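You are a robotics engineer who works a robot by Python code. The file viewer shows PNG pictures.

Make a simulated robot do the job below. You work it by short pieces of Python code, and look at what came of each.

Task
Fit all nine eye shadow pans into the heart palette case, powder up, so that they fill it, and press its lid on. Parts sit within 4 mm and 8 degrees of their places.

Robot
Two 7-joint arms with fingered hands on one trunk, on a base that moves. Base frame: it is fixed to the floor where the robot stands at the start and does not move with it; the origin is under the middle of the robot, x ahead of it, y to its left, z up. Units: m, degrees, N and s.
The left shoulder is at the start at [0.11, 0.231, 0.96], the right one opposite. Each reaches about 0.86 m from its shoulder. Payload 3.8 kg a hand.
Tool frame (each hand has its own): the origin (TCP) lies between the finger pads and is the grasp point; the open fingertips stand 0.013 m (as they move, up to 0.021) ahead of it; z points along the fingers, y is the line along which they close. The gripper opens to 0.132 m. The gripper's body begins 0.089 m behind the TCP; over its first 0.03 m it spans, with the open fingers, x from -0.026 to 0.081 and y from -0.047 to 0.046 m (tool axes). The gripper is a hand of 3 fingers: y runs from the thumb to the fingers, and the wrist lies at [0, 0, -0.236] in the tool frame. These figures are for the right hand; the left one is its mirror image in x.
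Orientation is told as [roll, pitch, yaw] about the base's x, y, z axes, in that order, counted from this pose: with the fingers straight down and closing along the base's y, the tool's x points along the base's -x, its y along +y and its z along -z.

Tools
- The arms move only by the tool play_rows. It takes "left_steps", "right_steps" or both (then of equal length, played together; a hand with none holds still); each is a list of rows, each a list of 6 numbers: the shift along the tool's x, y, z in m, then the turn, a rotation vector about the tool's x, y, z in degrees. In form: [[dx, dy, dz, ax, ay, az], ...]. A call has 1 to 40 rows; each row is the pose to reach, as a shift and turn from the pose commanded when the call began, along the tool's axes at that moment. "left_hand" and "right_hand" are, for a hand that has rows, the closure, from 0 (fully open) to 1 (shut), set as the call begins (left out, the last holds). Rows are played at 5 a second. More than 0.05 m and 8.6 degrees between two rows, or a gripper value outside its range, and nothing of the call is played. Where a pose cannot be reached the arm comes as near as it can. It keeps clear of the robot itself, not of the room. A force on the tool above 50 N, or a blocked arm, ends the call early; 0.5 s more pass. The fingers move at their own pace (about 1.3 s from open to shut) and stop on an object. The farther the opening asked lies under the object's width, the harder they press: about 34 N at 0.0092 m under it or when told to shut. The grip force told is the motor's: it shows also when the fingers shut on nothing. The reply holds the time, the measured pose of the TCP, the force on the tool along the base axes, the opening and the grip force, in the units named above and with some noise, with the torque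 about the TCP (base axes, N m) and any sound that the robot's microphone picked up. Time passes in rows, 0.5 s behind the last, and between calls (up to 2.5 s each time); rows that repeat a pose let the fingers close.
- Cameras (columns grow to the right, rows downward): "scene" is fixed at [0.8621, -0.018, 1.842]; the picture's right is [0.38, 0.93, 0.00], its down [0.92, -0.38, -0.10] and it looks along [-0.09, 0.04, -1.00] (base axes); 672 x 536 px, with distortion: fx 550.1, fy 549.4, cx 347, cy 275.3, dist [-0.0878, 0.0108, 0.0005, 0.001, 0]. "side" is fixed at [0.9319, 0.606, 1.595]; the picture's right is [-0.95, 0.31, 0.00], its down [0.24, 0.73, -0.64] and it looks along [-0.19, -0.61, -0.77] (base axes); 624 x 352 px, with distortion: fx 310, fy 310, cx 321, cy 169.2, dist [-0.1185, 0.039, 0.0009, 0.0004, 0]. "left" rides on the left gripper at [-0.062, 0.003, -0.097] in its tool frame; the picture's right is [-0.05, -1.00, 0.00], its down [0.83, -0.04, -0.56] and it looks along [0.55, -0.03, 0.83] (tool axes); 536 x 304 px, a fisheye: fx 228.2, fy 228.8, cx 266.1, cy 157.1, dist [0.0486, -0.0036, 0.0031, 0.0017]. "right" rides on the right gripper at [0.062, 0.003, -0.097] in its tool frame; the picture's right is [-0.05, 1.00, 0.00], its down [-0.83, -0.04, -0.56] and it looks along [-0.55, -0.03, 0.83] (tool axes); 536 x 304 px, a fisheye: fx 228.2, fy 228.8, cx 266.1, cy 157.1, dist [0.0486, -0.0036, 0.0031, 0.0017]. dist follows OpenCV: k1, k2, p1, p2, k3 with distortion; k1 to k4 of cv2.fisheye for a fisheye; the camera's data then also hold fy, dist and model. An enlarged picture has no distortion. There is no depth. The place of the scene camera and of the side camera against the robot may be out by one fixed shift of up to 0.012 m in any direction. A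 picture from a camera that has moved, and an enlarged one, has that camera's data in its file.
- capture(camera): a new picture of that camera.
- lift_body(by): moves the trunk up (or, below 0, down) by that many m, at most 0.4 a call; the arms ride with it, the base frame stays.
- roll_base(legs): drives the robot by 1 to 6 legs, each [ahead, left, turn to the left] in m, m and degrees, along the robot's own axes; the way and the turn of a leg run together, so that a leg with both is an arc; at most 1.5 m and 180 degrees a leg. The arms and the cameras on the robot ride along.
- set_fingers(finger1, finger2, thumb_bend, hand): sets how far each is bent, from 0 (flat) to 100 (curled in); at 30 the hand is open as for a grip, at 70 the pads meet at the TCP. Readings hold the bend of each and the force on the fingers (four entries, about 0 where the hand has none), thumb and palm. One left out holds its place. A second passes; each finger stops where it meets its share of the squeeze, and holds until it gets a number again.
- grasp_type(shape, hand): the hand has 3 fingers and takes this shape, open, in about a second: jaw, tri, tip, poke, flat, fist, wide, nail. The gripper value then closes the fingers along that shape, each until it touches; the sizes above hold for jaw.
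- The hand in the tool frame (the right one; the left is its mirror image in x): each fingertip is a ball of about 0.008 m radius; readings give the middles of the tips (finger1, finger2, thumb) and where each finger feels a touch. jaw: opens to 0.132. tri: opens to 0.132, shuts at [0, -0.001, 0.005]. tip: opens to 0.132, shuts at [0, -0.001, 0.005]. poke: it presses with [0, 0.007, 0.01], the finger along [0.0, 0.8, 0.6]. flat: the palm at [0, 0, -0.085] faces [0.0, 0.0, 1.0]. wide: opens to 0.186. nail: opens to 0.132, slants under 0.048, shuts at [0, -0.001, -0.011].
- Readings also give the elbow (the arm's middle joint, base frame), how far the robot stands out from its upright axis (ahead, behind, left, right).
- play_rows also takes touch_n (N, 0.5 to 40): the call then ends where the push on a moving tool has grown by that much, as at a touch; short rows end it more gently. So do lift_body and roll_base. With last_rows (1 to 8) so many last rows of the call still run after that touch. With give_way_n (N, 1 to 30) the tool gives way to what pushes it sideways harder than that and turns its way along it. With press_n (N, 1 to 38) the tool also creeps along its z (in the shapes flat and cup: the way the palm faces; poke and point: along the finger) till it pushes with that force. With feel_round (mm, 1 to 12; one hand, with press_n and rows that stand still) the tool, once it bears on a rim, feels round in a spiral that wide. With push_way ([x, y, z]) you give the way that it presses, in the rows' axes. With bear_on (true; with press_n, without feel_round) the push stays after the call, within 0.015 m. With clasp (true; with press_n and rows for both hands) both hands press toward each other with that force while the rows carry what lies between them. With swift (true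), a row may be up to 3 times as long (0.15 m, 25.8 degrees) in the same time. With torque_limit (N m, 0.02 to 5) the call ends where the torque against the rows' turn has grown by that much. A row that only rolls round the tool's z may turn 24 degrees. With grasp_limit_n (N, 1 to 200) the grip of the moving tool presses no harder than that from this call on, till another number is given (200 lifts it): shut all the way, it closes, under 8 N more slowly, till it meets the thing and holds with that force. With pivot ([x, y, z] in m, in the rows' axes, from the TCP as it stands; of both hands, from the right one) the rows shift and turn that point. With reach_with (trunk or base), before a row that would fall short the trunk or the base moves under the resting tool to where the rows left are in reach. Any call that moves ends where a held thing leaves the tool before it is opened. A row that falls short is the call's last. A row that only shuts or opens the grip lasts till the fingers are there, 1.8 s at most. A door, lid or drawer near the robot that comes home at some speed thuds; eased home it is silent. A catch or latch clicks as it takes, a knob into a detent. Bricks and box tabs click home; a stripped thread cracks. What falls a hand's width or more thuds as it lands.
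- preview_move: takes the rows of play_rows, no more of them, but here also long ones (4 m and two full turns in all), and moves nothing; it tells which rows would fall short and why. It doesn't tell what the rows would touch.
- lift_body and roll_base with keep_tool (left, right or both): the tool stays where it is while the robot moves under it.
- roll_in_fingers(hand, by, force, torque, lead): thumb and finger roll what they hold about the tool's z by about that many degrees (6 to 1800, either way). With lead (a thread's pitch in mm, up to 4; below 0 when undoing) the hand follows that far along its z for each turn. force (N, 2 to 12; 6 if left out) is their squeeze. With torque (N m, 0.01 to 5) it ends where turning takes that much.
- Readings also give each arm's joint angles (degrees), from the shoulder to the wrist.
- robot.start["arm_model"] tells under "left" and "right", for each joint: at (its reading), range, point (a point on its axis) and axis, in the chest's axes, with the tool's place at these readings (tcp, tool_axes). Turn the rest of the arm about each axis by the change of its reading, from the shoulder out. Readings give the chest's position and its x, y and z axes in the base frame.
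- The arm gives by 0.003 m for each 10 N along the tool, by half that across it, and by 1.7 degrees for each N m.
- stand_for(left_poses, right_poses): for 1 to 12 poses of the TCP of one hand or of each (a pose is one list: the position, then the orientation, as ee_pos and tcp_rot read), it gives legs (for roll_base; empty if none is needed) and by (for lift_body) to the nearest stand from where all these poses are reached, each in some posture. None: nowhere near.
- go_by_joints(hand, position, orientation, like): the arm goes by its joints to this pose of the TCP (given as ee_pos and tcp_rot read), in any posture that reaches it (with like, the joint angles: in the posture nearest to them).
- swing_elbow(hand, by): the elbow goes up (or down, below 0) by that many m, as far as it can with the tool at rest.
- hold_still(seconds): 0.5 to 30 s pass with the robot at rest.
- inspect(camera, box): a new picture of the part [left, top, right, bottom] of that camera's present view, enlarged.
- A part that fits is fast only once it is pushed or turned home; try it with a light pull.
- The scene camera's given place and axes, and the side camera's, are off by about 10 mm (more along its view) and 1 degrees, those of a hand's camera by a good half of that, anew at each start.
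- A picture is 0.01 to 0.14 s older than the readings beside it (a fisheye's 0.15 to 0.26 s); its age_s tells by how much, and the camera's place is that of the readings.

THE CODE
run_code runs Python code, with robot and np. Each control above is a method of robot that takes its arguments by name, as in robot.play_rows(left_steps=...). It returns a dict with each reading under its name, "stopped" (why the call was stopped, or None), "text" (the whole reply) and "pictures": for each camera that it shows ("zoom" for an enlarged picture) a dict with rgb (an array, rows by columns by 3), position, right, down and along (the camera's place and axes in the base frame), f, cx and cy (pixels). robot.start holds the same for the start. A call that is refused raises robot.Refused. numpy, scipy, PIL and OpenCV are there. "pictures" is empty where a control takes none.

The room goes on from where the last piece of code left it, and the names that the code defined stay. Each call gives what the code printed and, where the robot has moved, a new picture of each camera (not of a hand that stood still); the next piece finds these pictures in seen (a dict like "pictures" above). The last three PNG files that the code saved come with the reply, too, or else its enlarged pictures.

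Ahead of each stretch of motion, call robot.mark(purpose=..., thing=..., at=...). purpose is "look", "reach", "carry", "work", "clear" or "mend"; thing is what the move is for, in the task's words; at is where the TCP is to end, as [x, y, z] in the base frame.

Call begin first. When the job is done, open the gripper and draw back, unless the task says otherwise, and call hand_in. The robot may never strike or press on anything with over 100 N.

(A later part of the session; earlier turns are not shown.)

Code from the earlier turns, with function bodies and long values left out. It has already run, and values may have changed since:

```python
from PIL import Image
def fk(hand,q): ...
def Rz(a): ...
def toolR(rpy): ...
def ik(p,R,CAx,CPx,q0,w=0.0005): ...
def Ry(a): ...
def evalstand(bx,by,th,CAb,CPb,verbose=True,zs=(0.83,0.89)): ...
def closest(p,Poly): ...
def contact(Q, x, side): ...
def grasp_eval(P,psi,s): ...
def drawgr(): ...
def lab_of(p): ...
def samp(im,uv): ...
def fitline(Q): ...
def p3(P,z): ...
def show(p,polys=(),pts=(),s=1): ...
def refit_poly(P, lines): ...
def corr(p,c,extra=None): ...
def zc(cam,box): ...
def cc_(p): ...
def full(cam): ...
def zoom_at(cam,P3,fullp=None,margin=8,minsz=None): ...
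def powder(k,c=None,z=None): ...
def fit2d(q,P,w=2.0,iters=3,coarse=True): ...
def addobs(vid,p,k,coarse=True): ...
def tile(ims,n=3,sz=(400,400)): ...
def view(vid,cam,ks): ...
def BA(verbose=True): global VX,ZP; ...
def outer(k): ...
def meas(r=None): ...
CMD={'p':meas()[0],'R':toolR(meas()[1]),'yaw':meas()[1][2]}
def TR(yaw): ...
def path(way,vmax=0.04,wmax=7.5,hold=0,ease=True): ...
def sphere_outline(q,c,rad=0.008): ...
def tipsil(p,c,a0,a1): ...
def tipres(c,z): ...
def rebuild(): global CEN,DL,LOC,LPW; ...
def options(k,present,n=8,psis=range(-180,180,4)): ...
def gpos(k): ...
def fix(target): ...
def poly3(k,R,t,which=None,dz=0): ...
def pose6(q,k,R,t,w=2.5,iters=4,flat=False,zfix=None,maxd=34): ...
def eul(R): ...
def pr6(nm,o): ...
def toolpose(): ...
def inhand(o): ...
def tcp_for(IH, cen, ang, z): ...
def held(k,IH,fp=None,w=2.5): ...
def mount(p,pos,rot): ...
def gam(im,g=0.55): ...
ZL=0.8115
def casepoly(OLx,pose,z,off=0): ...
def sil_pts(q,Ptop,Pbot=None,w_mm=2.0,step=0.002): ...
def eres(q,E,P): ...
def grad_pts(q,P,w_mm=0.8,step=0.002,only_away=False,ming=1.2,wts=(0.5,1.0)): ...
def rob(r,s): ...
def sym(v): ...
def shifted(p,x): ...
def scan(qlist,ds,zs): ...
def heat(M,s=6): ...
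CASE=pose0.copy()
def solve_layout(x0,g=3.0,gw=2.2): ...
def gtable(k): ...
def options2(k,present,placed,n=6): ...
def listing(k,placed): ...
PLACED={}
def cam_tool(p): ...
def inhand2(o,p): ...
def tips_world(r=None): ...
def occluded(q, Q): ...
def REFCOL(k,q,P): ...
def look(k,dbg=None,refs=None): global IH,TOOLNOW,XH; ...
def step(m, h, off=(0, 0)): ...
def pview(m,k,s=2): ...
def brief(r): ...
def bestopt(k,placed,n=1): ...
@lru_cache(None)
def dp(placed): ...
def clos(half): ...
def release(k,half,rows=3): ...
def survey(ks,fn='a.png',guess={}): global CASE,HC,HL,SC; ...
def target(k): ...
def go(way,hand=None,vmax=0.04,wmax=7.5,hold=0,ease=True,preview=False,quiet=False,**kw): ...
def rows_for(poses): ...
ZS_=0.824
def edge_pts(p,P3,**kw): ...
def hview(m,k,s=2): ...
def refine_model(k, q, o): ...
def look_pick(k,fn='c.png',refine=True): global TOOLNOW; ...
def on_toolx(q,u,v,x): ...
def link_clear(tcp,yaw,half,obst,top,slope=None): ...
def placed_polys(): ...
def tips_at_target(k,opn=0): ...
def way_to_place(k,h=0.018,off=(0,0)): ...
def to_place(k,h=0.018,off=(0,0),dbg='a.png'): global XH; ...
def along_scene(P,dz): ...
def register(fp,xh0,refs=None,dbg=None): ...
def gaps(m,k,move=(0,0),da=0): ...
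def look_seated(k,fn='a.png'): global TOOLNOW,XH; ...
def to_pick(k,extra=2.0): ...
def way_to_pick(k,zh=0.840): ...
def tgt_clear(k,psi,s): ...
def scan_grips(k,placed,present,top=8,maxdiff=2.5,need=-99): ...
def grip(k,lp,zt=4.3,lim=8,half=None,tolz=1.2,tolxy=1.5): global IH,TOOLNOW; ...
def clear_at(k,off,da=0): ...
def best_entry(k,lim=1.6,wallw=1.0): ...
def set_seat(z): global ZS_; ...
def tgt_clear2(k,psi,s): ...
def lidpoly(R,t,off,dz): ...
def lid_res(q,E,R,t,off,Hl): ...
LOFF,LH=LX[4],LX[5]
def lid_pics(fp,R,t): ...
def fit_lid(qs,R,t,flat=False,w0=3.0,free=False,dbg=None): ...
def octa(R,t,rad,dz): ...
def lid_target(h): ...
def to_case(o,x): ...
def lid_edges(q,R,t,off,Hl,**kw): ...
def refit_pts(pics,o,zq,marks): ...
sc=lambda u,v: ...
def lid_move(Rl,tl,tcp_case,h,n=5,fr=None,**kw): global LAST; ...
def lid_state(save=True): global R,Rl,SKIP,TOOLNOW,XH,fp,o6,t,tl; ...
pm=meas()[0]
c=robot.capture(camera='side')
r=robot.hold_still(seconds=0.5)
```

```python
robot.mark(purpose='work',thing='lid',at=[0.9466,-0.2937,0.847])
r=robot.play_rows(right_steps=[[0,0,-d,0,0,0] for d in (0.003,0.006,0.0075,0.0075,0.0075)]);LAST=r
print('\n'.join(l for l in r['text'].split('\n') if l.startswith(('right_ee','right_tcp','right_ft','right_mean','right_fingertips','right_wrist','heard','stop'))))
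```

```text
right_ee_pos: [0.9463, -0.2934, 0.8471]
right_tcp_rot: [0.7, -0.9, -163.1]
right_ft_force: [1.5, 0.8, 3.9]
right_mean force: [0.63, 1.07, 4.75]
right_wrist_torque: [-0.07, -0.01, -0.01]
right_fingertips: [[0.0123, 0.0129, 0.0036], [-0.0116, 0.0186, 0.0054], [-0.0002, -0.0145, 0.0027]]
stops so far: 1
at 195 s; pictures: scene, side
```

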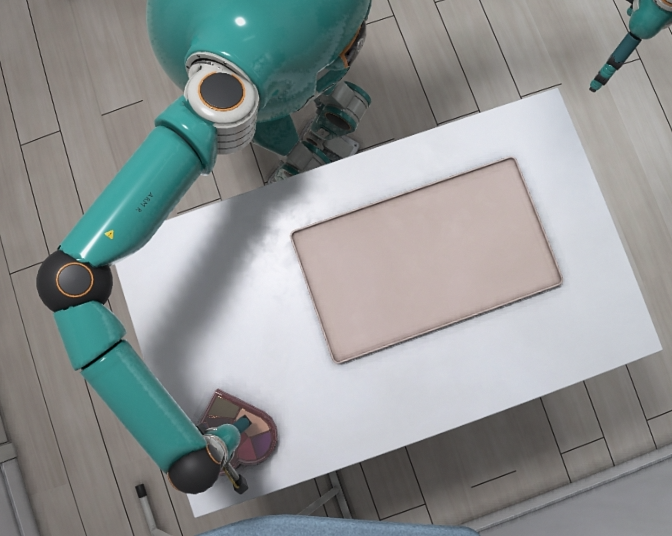

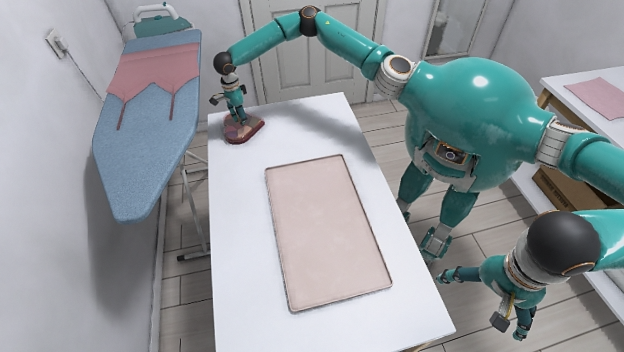

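```python
r=robot.play_rows(right_steps=[[0,0,-d,0,0,0] for d in (0.002,0.0033,0.0033,0.0033,0.0033)]);LAST=r
print('\n'.join(l for l in r['text'].split('\n') if l.startswith(('right_ee','right_tcp','right_ft','right_mean','right_fingertips','right_wrist','heard','stop'))))
zd3=lid_state()
```

```text
right_ee_pos: [0.9463, -0.2934, 0.8473]
right_tcp_rot: [0.7, -0.9, -163.1]
right_ft_force: [1.9, 3.5, 0.3]
right_mean force: [1.27, 2.36, 0.27]
right_wrist_torque: [-0.02, -0.04, -0.01]
right_fingertips: [[0.0116, 0.0127, 0.005], [-0.0116, 0.0186, 0.0054], [-0.0002, -0.0145, 0.0027]]
stops so far: 1
 lid [ 0.9528 -0.2977  0.8297] [-0.38 -0.04 -3.87] off,H -0.67 16.71 sd [0.11 0.37 0.13] [0.42 0.12 0.24] [(40, 0.0), (17, 0.1), (25, 0.0), (19, 0.05), (29, 0.0), (19, 0.05), (34, 0.0)]
pred [ 0.9528 -0.2974  0.8291] [-0.27  0.11 -3.92]
 reg [-1.8  -0.71 -1.52] [ 0.02 -0.1  -0.12] dz,off [-0.27 -0.08] sd [0.06 0.05 0.15 0.17] [('c', 19, 0.08), ('c', 35, 0.04), ('c', 13, 0.15), ('c', 13, 0.02), ('green', 51, 0.13), ('pink', 51, 0.13), ('purple', 54, 0.1), ('cream', 52, 0.15), ('orange', 45, 0.12), ('brown', 45, 0.05), ('red', 25, 0.12)]
[ 0.9509 -0.2981  0.8276] [-0.24  0.01 -4.04] to go [ 0.19 -0.62  0.64] -0.05
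[ 0.951  -0.2984  0.8282] [-0.35 -0.14 -3.99] to go [ 0.1  -0.3   0.02] -0.09
at 196 s; pictures: scene, side, c.png, b.png
```

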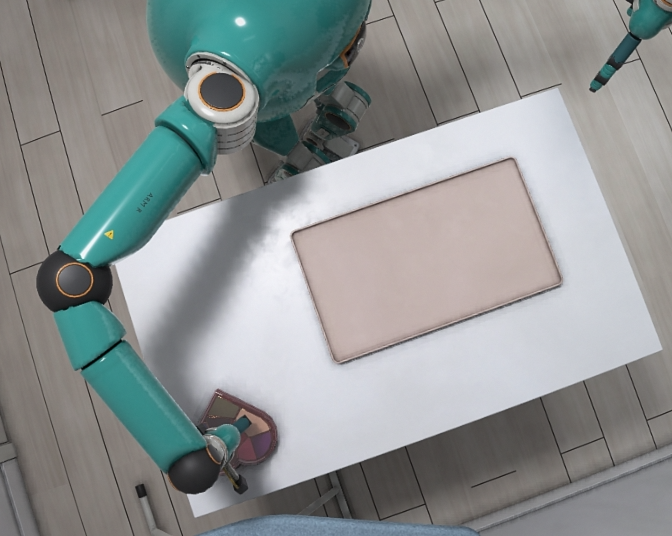

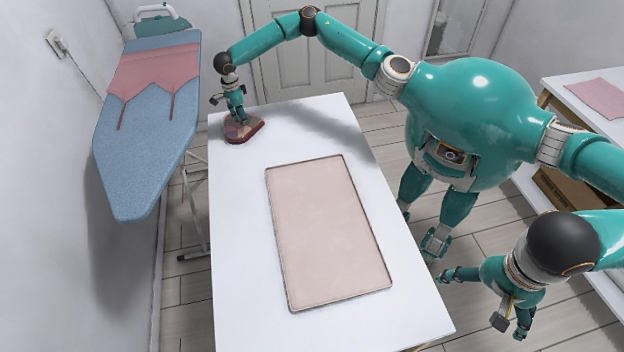

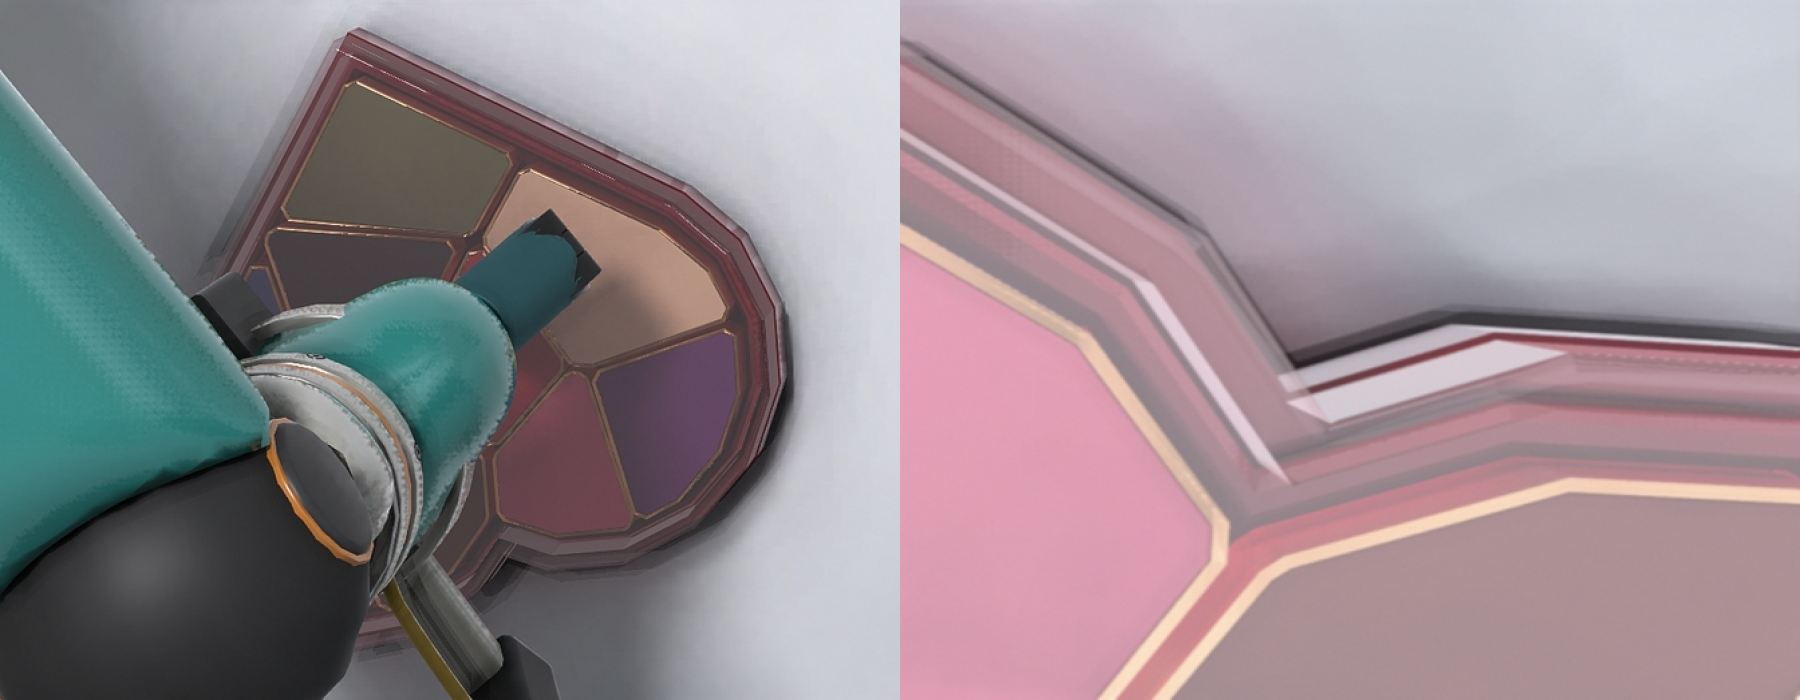

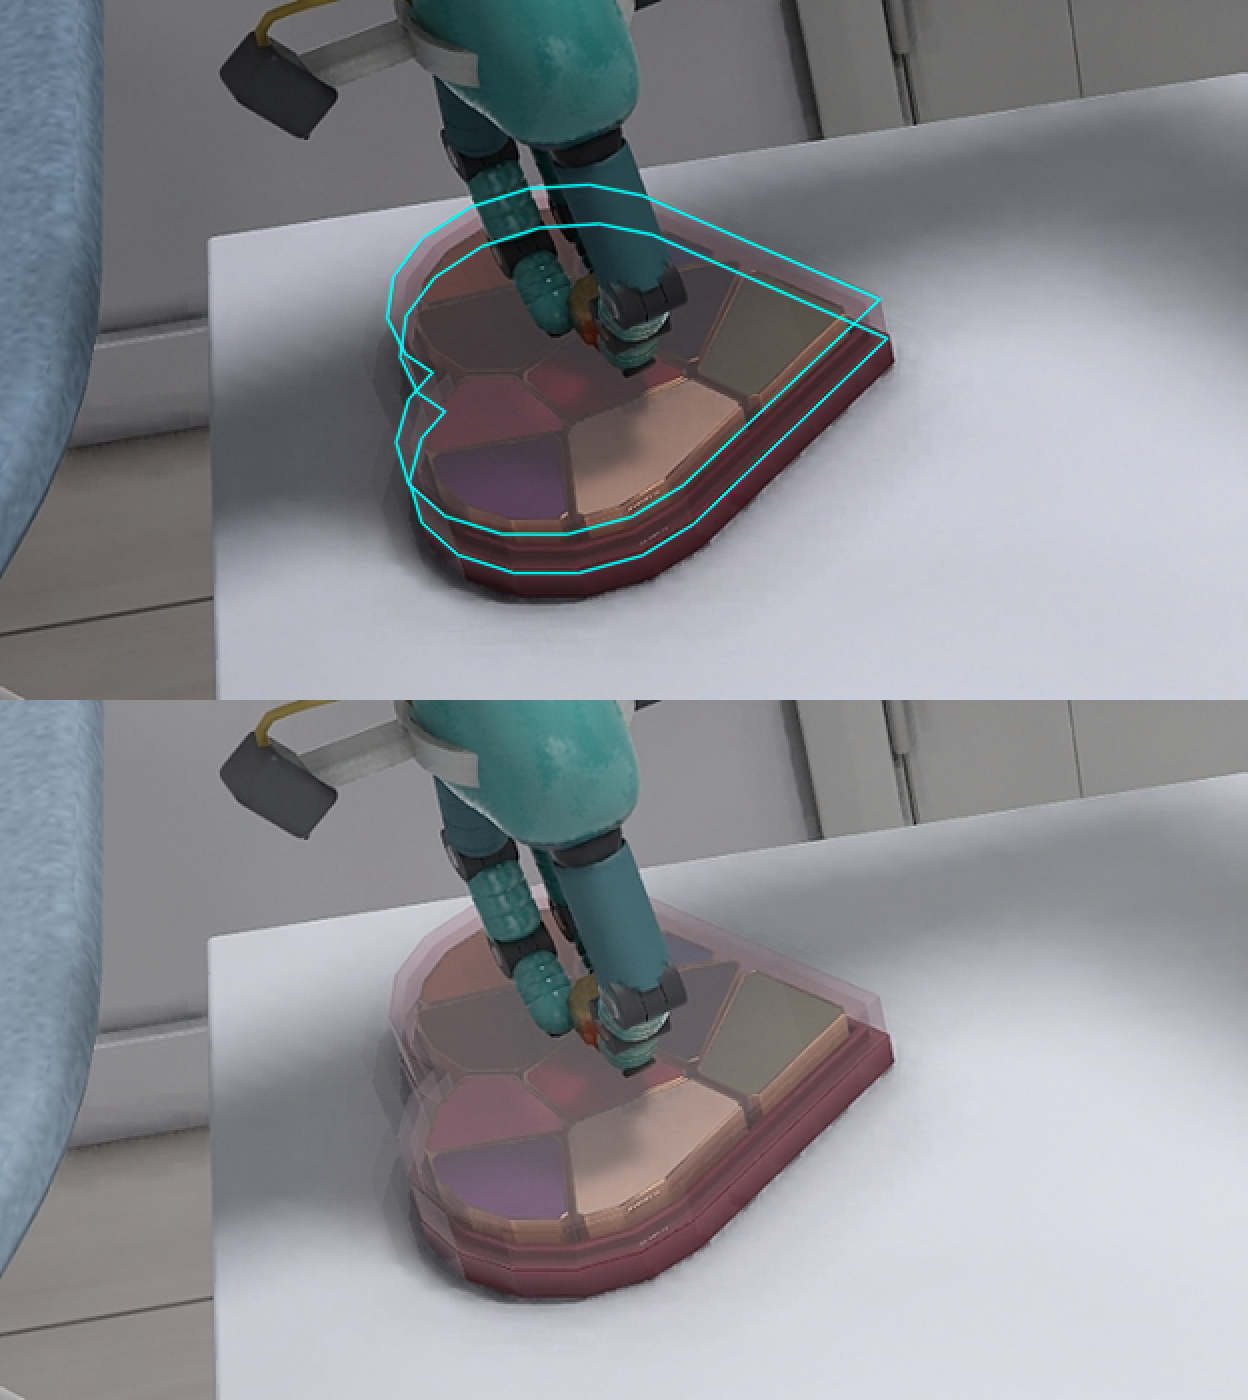

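```python
r=robot.play_rows(right_steps=[[0,0,-d,0,0,0] for d in (0.0012,0.0024,0.0035,0.0035,0.0035)],touch_n=3.5);LAST=r
print('\n'.join(l for l in r['text'].split('\n') if l.startswith(('right_ee','right_tcp','right_ft','right_mean','right_fingertips','right_wrist','heard','stop'))))
zd4=lid_state()
```

```text
right_ee_pos: [0.9464, -0.2934, 0.8474]
right_tcp_rot: [0.7, -1.0, -163.1]
right_ft_force: [-0.3, 0.9, -1.0]
right_wrist_torque: [-0.05, -0.05, 0.04]
right_fingertips: [[0.0116, 0.0127, 0.005], [-0.0116, 0.0186, 0.0054], [-0.0002, -0.0145, 0.0027]]
stops so far: 1
stopped in row 3 (right hand): the force on the tool changed by as much as was asked; the commanded pose now lies on the row's line, as far along as the tool got
 lid [ 0.9529 -0.2977  0.8297] [-0.38 -0.03 -3.89] off,H -0.67 16.71 sd [0.11 0.36 0.13] [0.41 0.12 0.24] [(40, 0.04), (13, 0.05), (25, 0.01), (19, 0.05), (28, 0.01), (19, 0.05), (34, 0.05)]
pred [ 0.9528 -0.2974  0.8291] [-0.32  0.15 -3.95]
 reg [-1.86 -0.69 -1.44] [ 0.05 -0.11 -0.11] dz,off [-0.22 -0.07] sd [0.06 0.05 0.15 0.17] [('c', 10, 0.11), ('c', 35, 0.04), ('c', 23, 0.11), ('c', 12, 0.55), ('c', 14, 0.01), ('green', 51, 0.11), ('pink', 51, 0.12), ('purple', 54, 0.08), ('cream', 51, 0.15), ('orange', 45, 0.11), ('brown', 45, 0.06), ('red', 25, 0.11)]
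[ 0.951  -0.2981  0.8277] [-0.26  0.05 -4.06] to go [ 0.17 -0.66  0.49] -0.03
[ 0.951  -0.2985  0.8282] [-0.31 -0.13 -4.  ] to go [ 0.12 -0.27 -0.02] -0.08
at 197 s; pictures: scene, side, c.png, b.png
```

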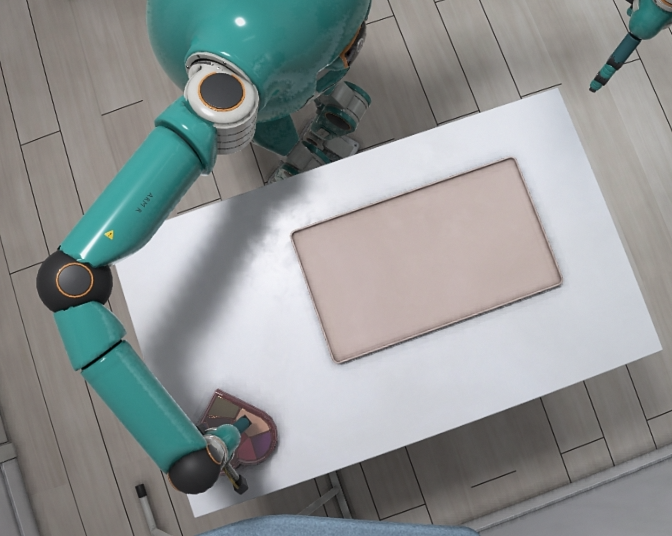

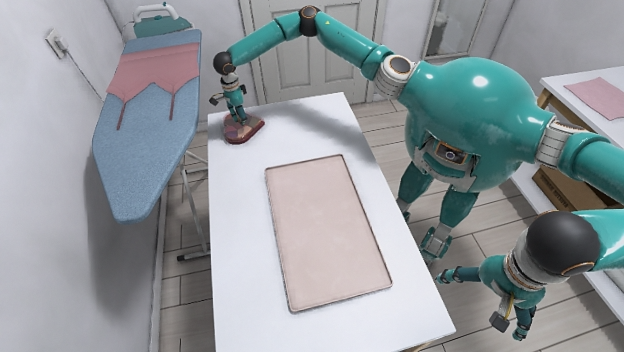

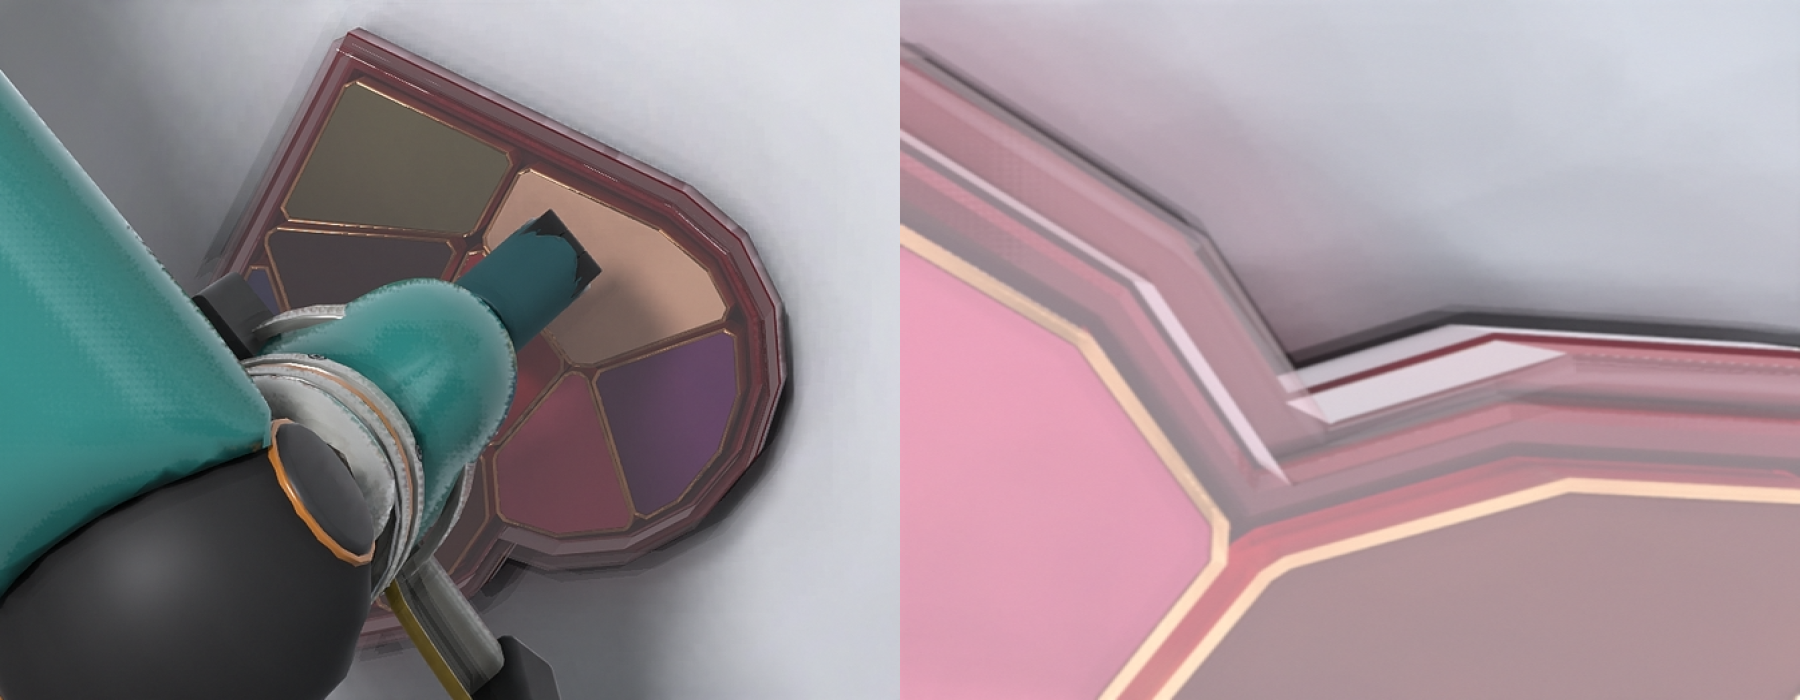

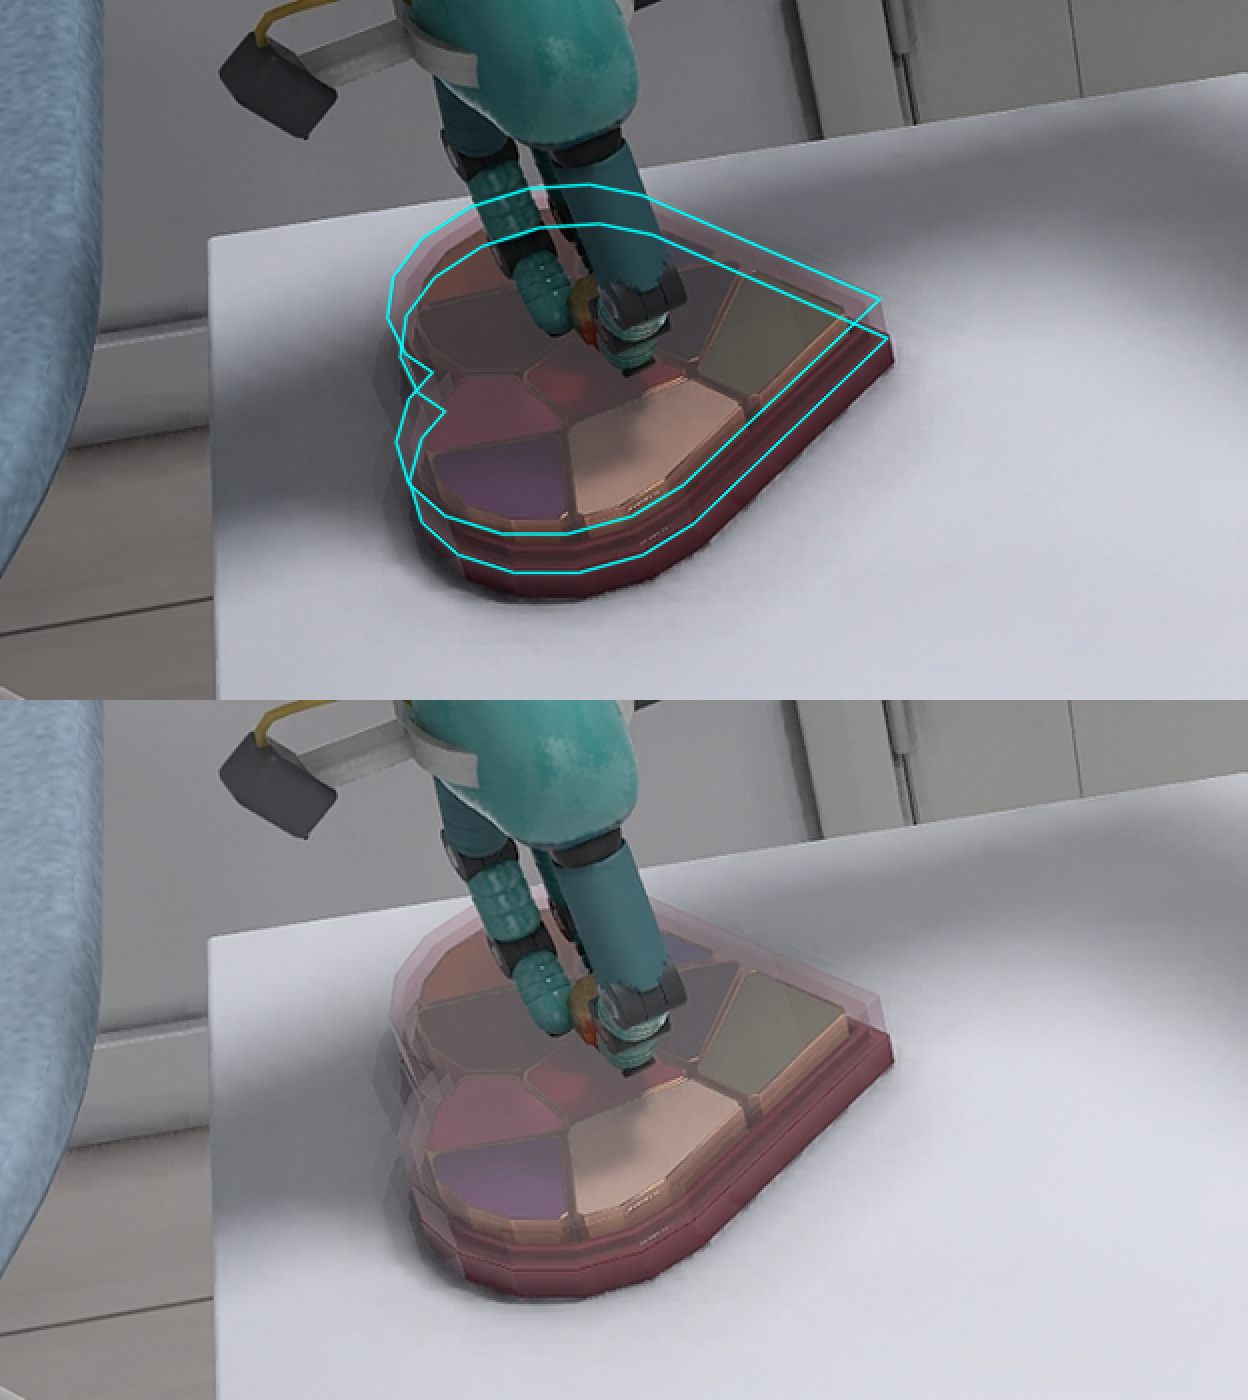

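```python
pm,e=meas();print(pm,e)
CMD['p']=np.array([0.9450,-0.2940,0.8478])
end=np.array([0.78,-0.17,0.98])
robot.mark(purpose='clear',thing='lid',at=[float(v) for v in end])
rows=[[0,0,0,0,0,0],[0,0,0,0,0,0],[0,0,0,0,0,0]]
r=robot.play_rows(right_steps=rows,right_hand=clos(26));LAST=r;brief(r)
if r['right_opening']>0.03:
    p0=CMD['p'].copy()
    r=go([(p0+[0,0,0.035],CMD['yaw']),(p0+[-0.04,0.03,0.085],CMD['yaw']),(end,CMD['yaw'])],hand=0.0)
    print('\n'.join(l for l in r['text'].split('\n') if l.startswith(('heard','stop'))))
```

```text
[ 0.9464 -0.2934  0.8474] [   0.7   -1.  -163.1]
t 198.9 pos [0.9463, -0.2935, 0.8476] rot [0.6, -1.0, -163.1] F [0.26, 0.37, 0.14] open 0.0343 grip 0.0
  tips [[0.0114, 0.0265, 0.0052], [-0.0118, 0.0257, 0.0058], [0.0008, -0.0263, 0.004]] ff [0.1, 0.0, 0.0, 0.0, 0.0, 0.0] q [110.9, 119.3, -106.9, 78.7, 110.4, -74.7, 85.1]
t 201.2 pos [0.7808, -0.1687, 0.9801] rot [0.2, 0.2, -163.2] F [-0.4, 0.0, -0.4] open 0.1321 grip 0.1
  tips [[0.0122, 0.074, 0.0061], [-0.0118, 0.074, 0.005], [-0.0008, -0.0751, 0.0038]] ff [0.0, 0.1, 0.1, 0.0, 0.0, 0.0] q [118.5, 138.7, -78.5, 124.2, 111.7, -98.5, 120.7]
  cmd [ 0.78 -0.17  0.98] -163.3
stops so far: 1
at 201 s; pictures: scene, right, side
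```

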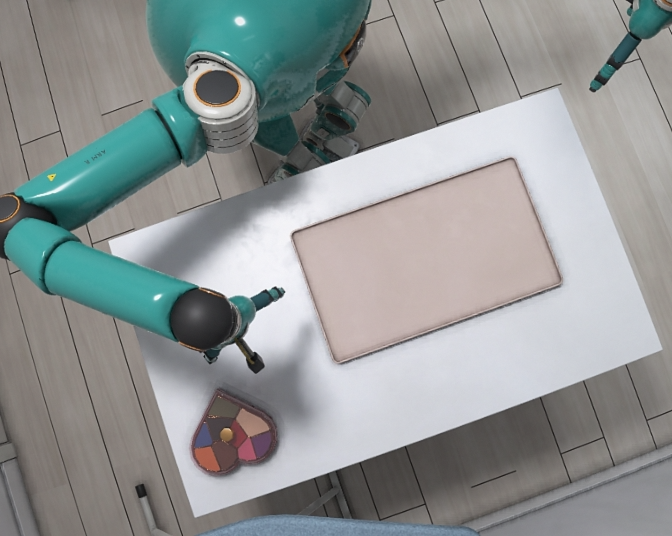

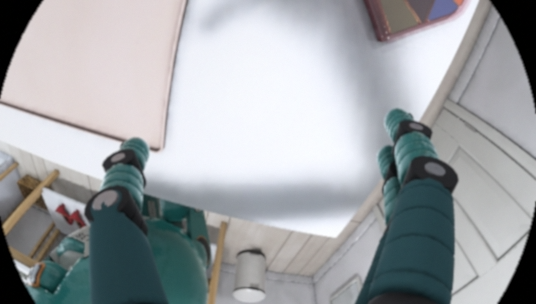

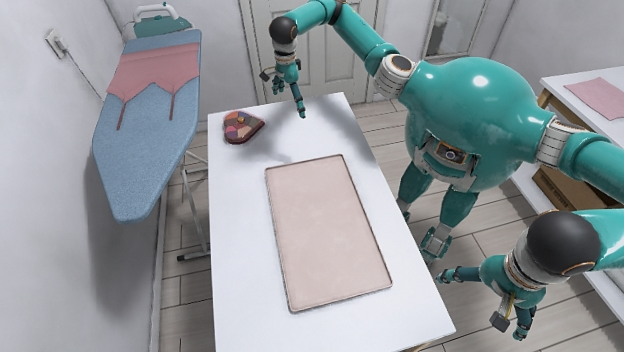

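```python
Rl=Rz(CASE[2]);tl=np.r_[CASE[:2],ZL+LH]
Pt,Pb=lidpoly(Rl,tl,LOFF,0),lidpoly(Rl,tl,LOFF,-LH)
zs=zoom_at('scene',Pt,margin=6);zd=zoom_at('side',Pt,margin=5);zr=zc('right',[360,0,480,60])
PP=[poly3(k,Rz(PLACED[k][0]),np.r_[PLACED[k][1:3],ZS_]) for k in PLACED]
Image.fromarray(tile([gam(zs['rgb'],0.7),show(cc_(zs),[Pt]+PP,[])],2,(900,720))).save('a.png')
Image.fromarray(tile([gam(zd['rgb'],0.7),gam(zr['rgb'],0.8)],1,(1248,660))).save('b.png')
print(len(PP))
```

```text
9
at 201 s; pictures: a.png, b.png
```

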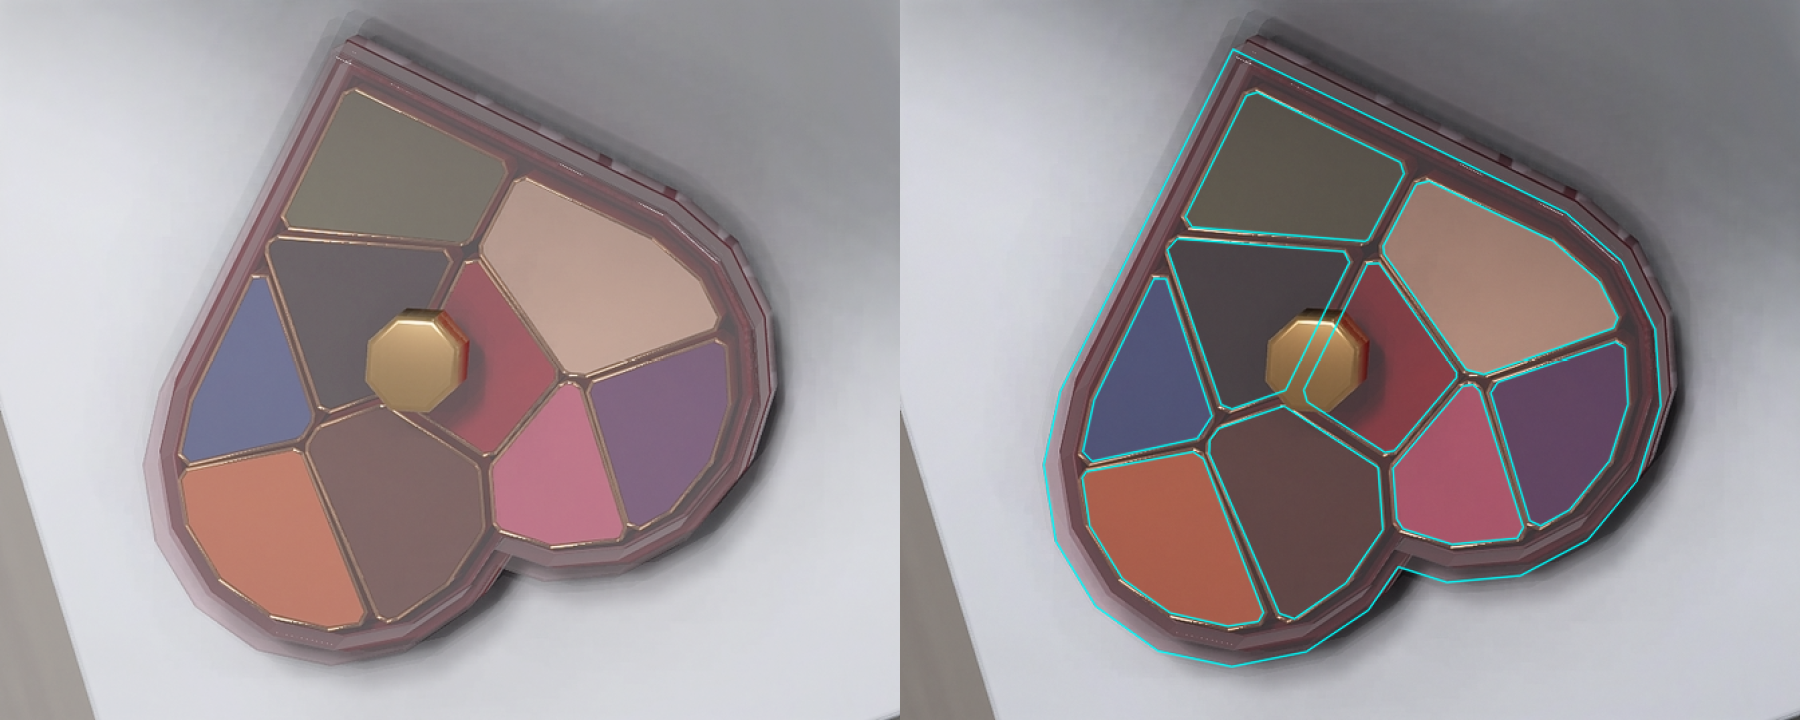

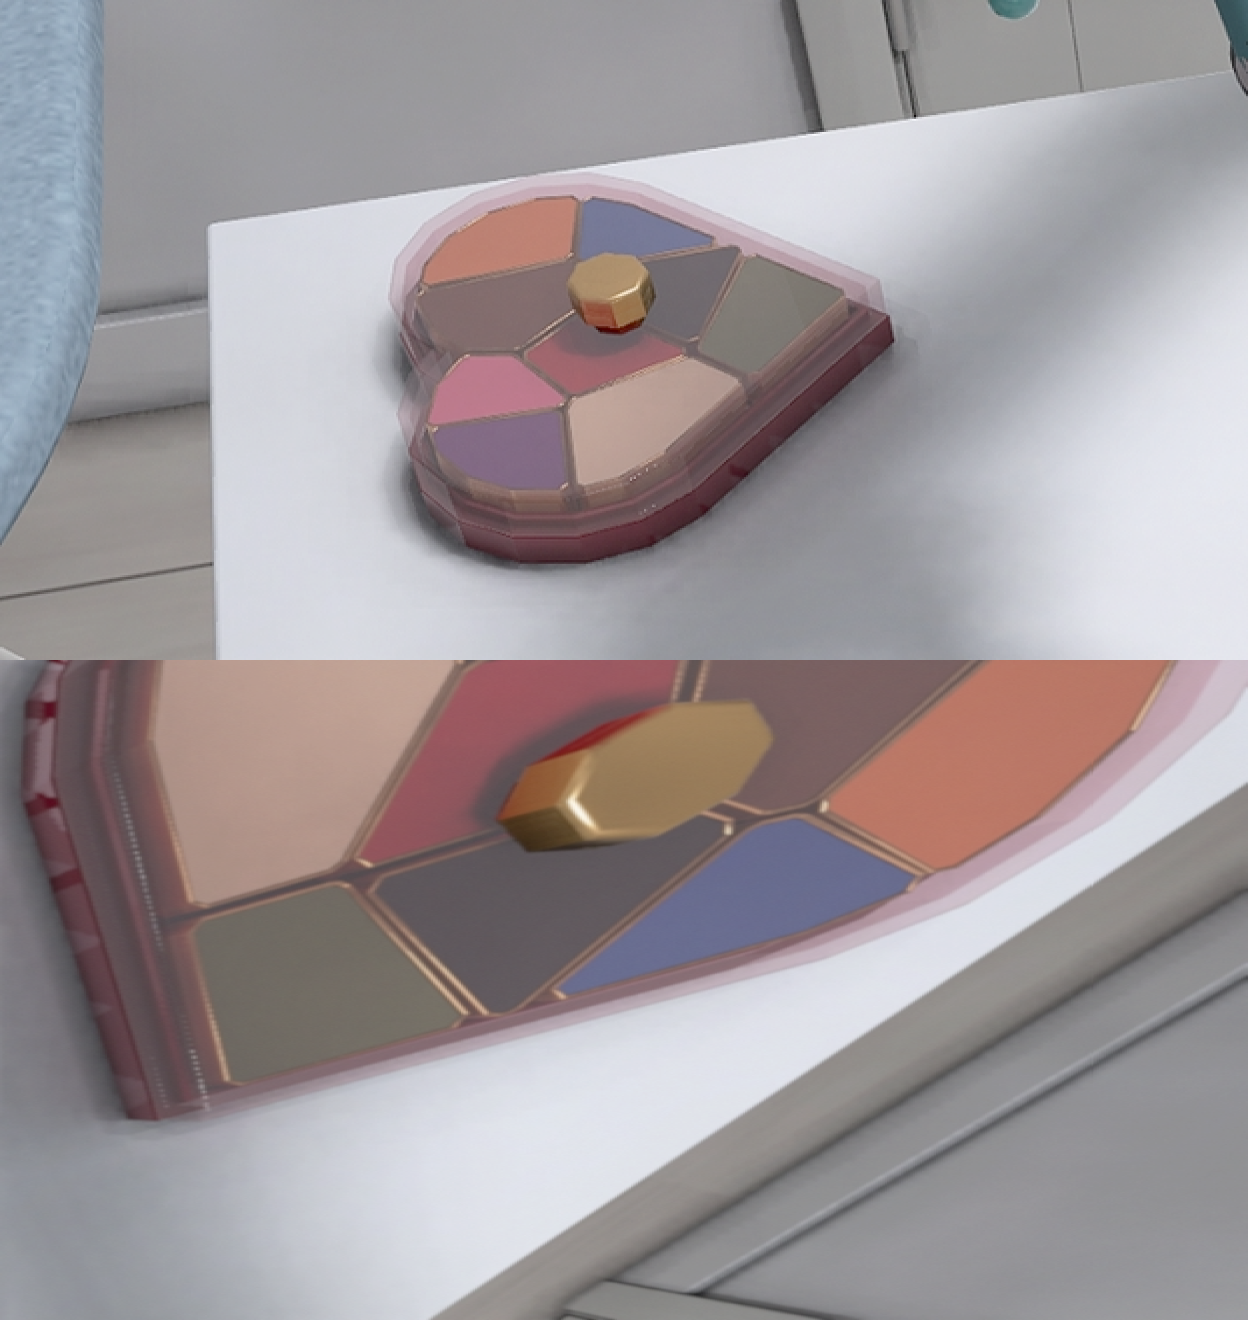

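Request:
hand_in()

```text
Handed in.
```

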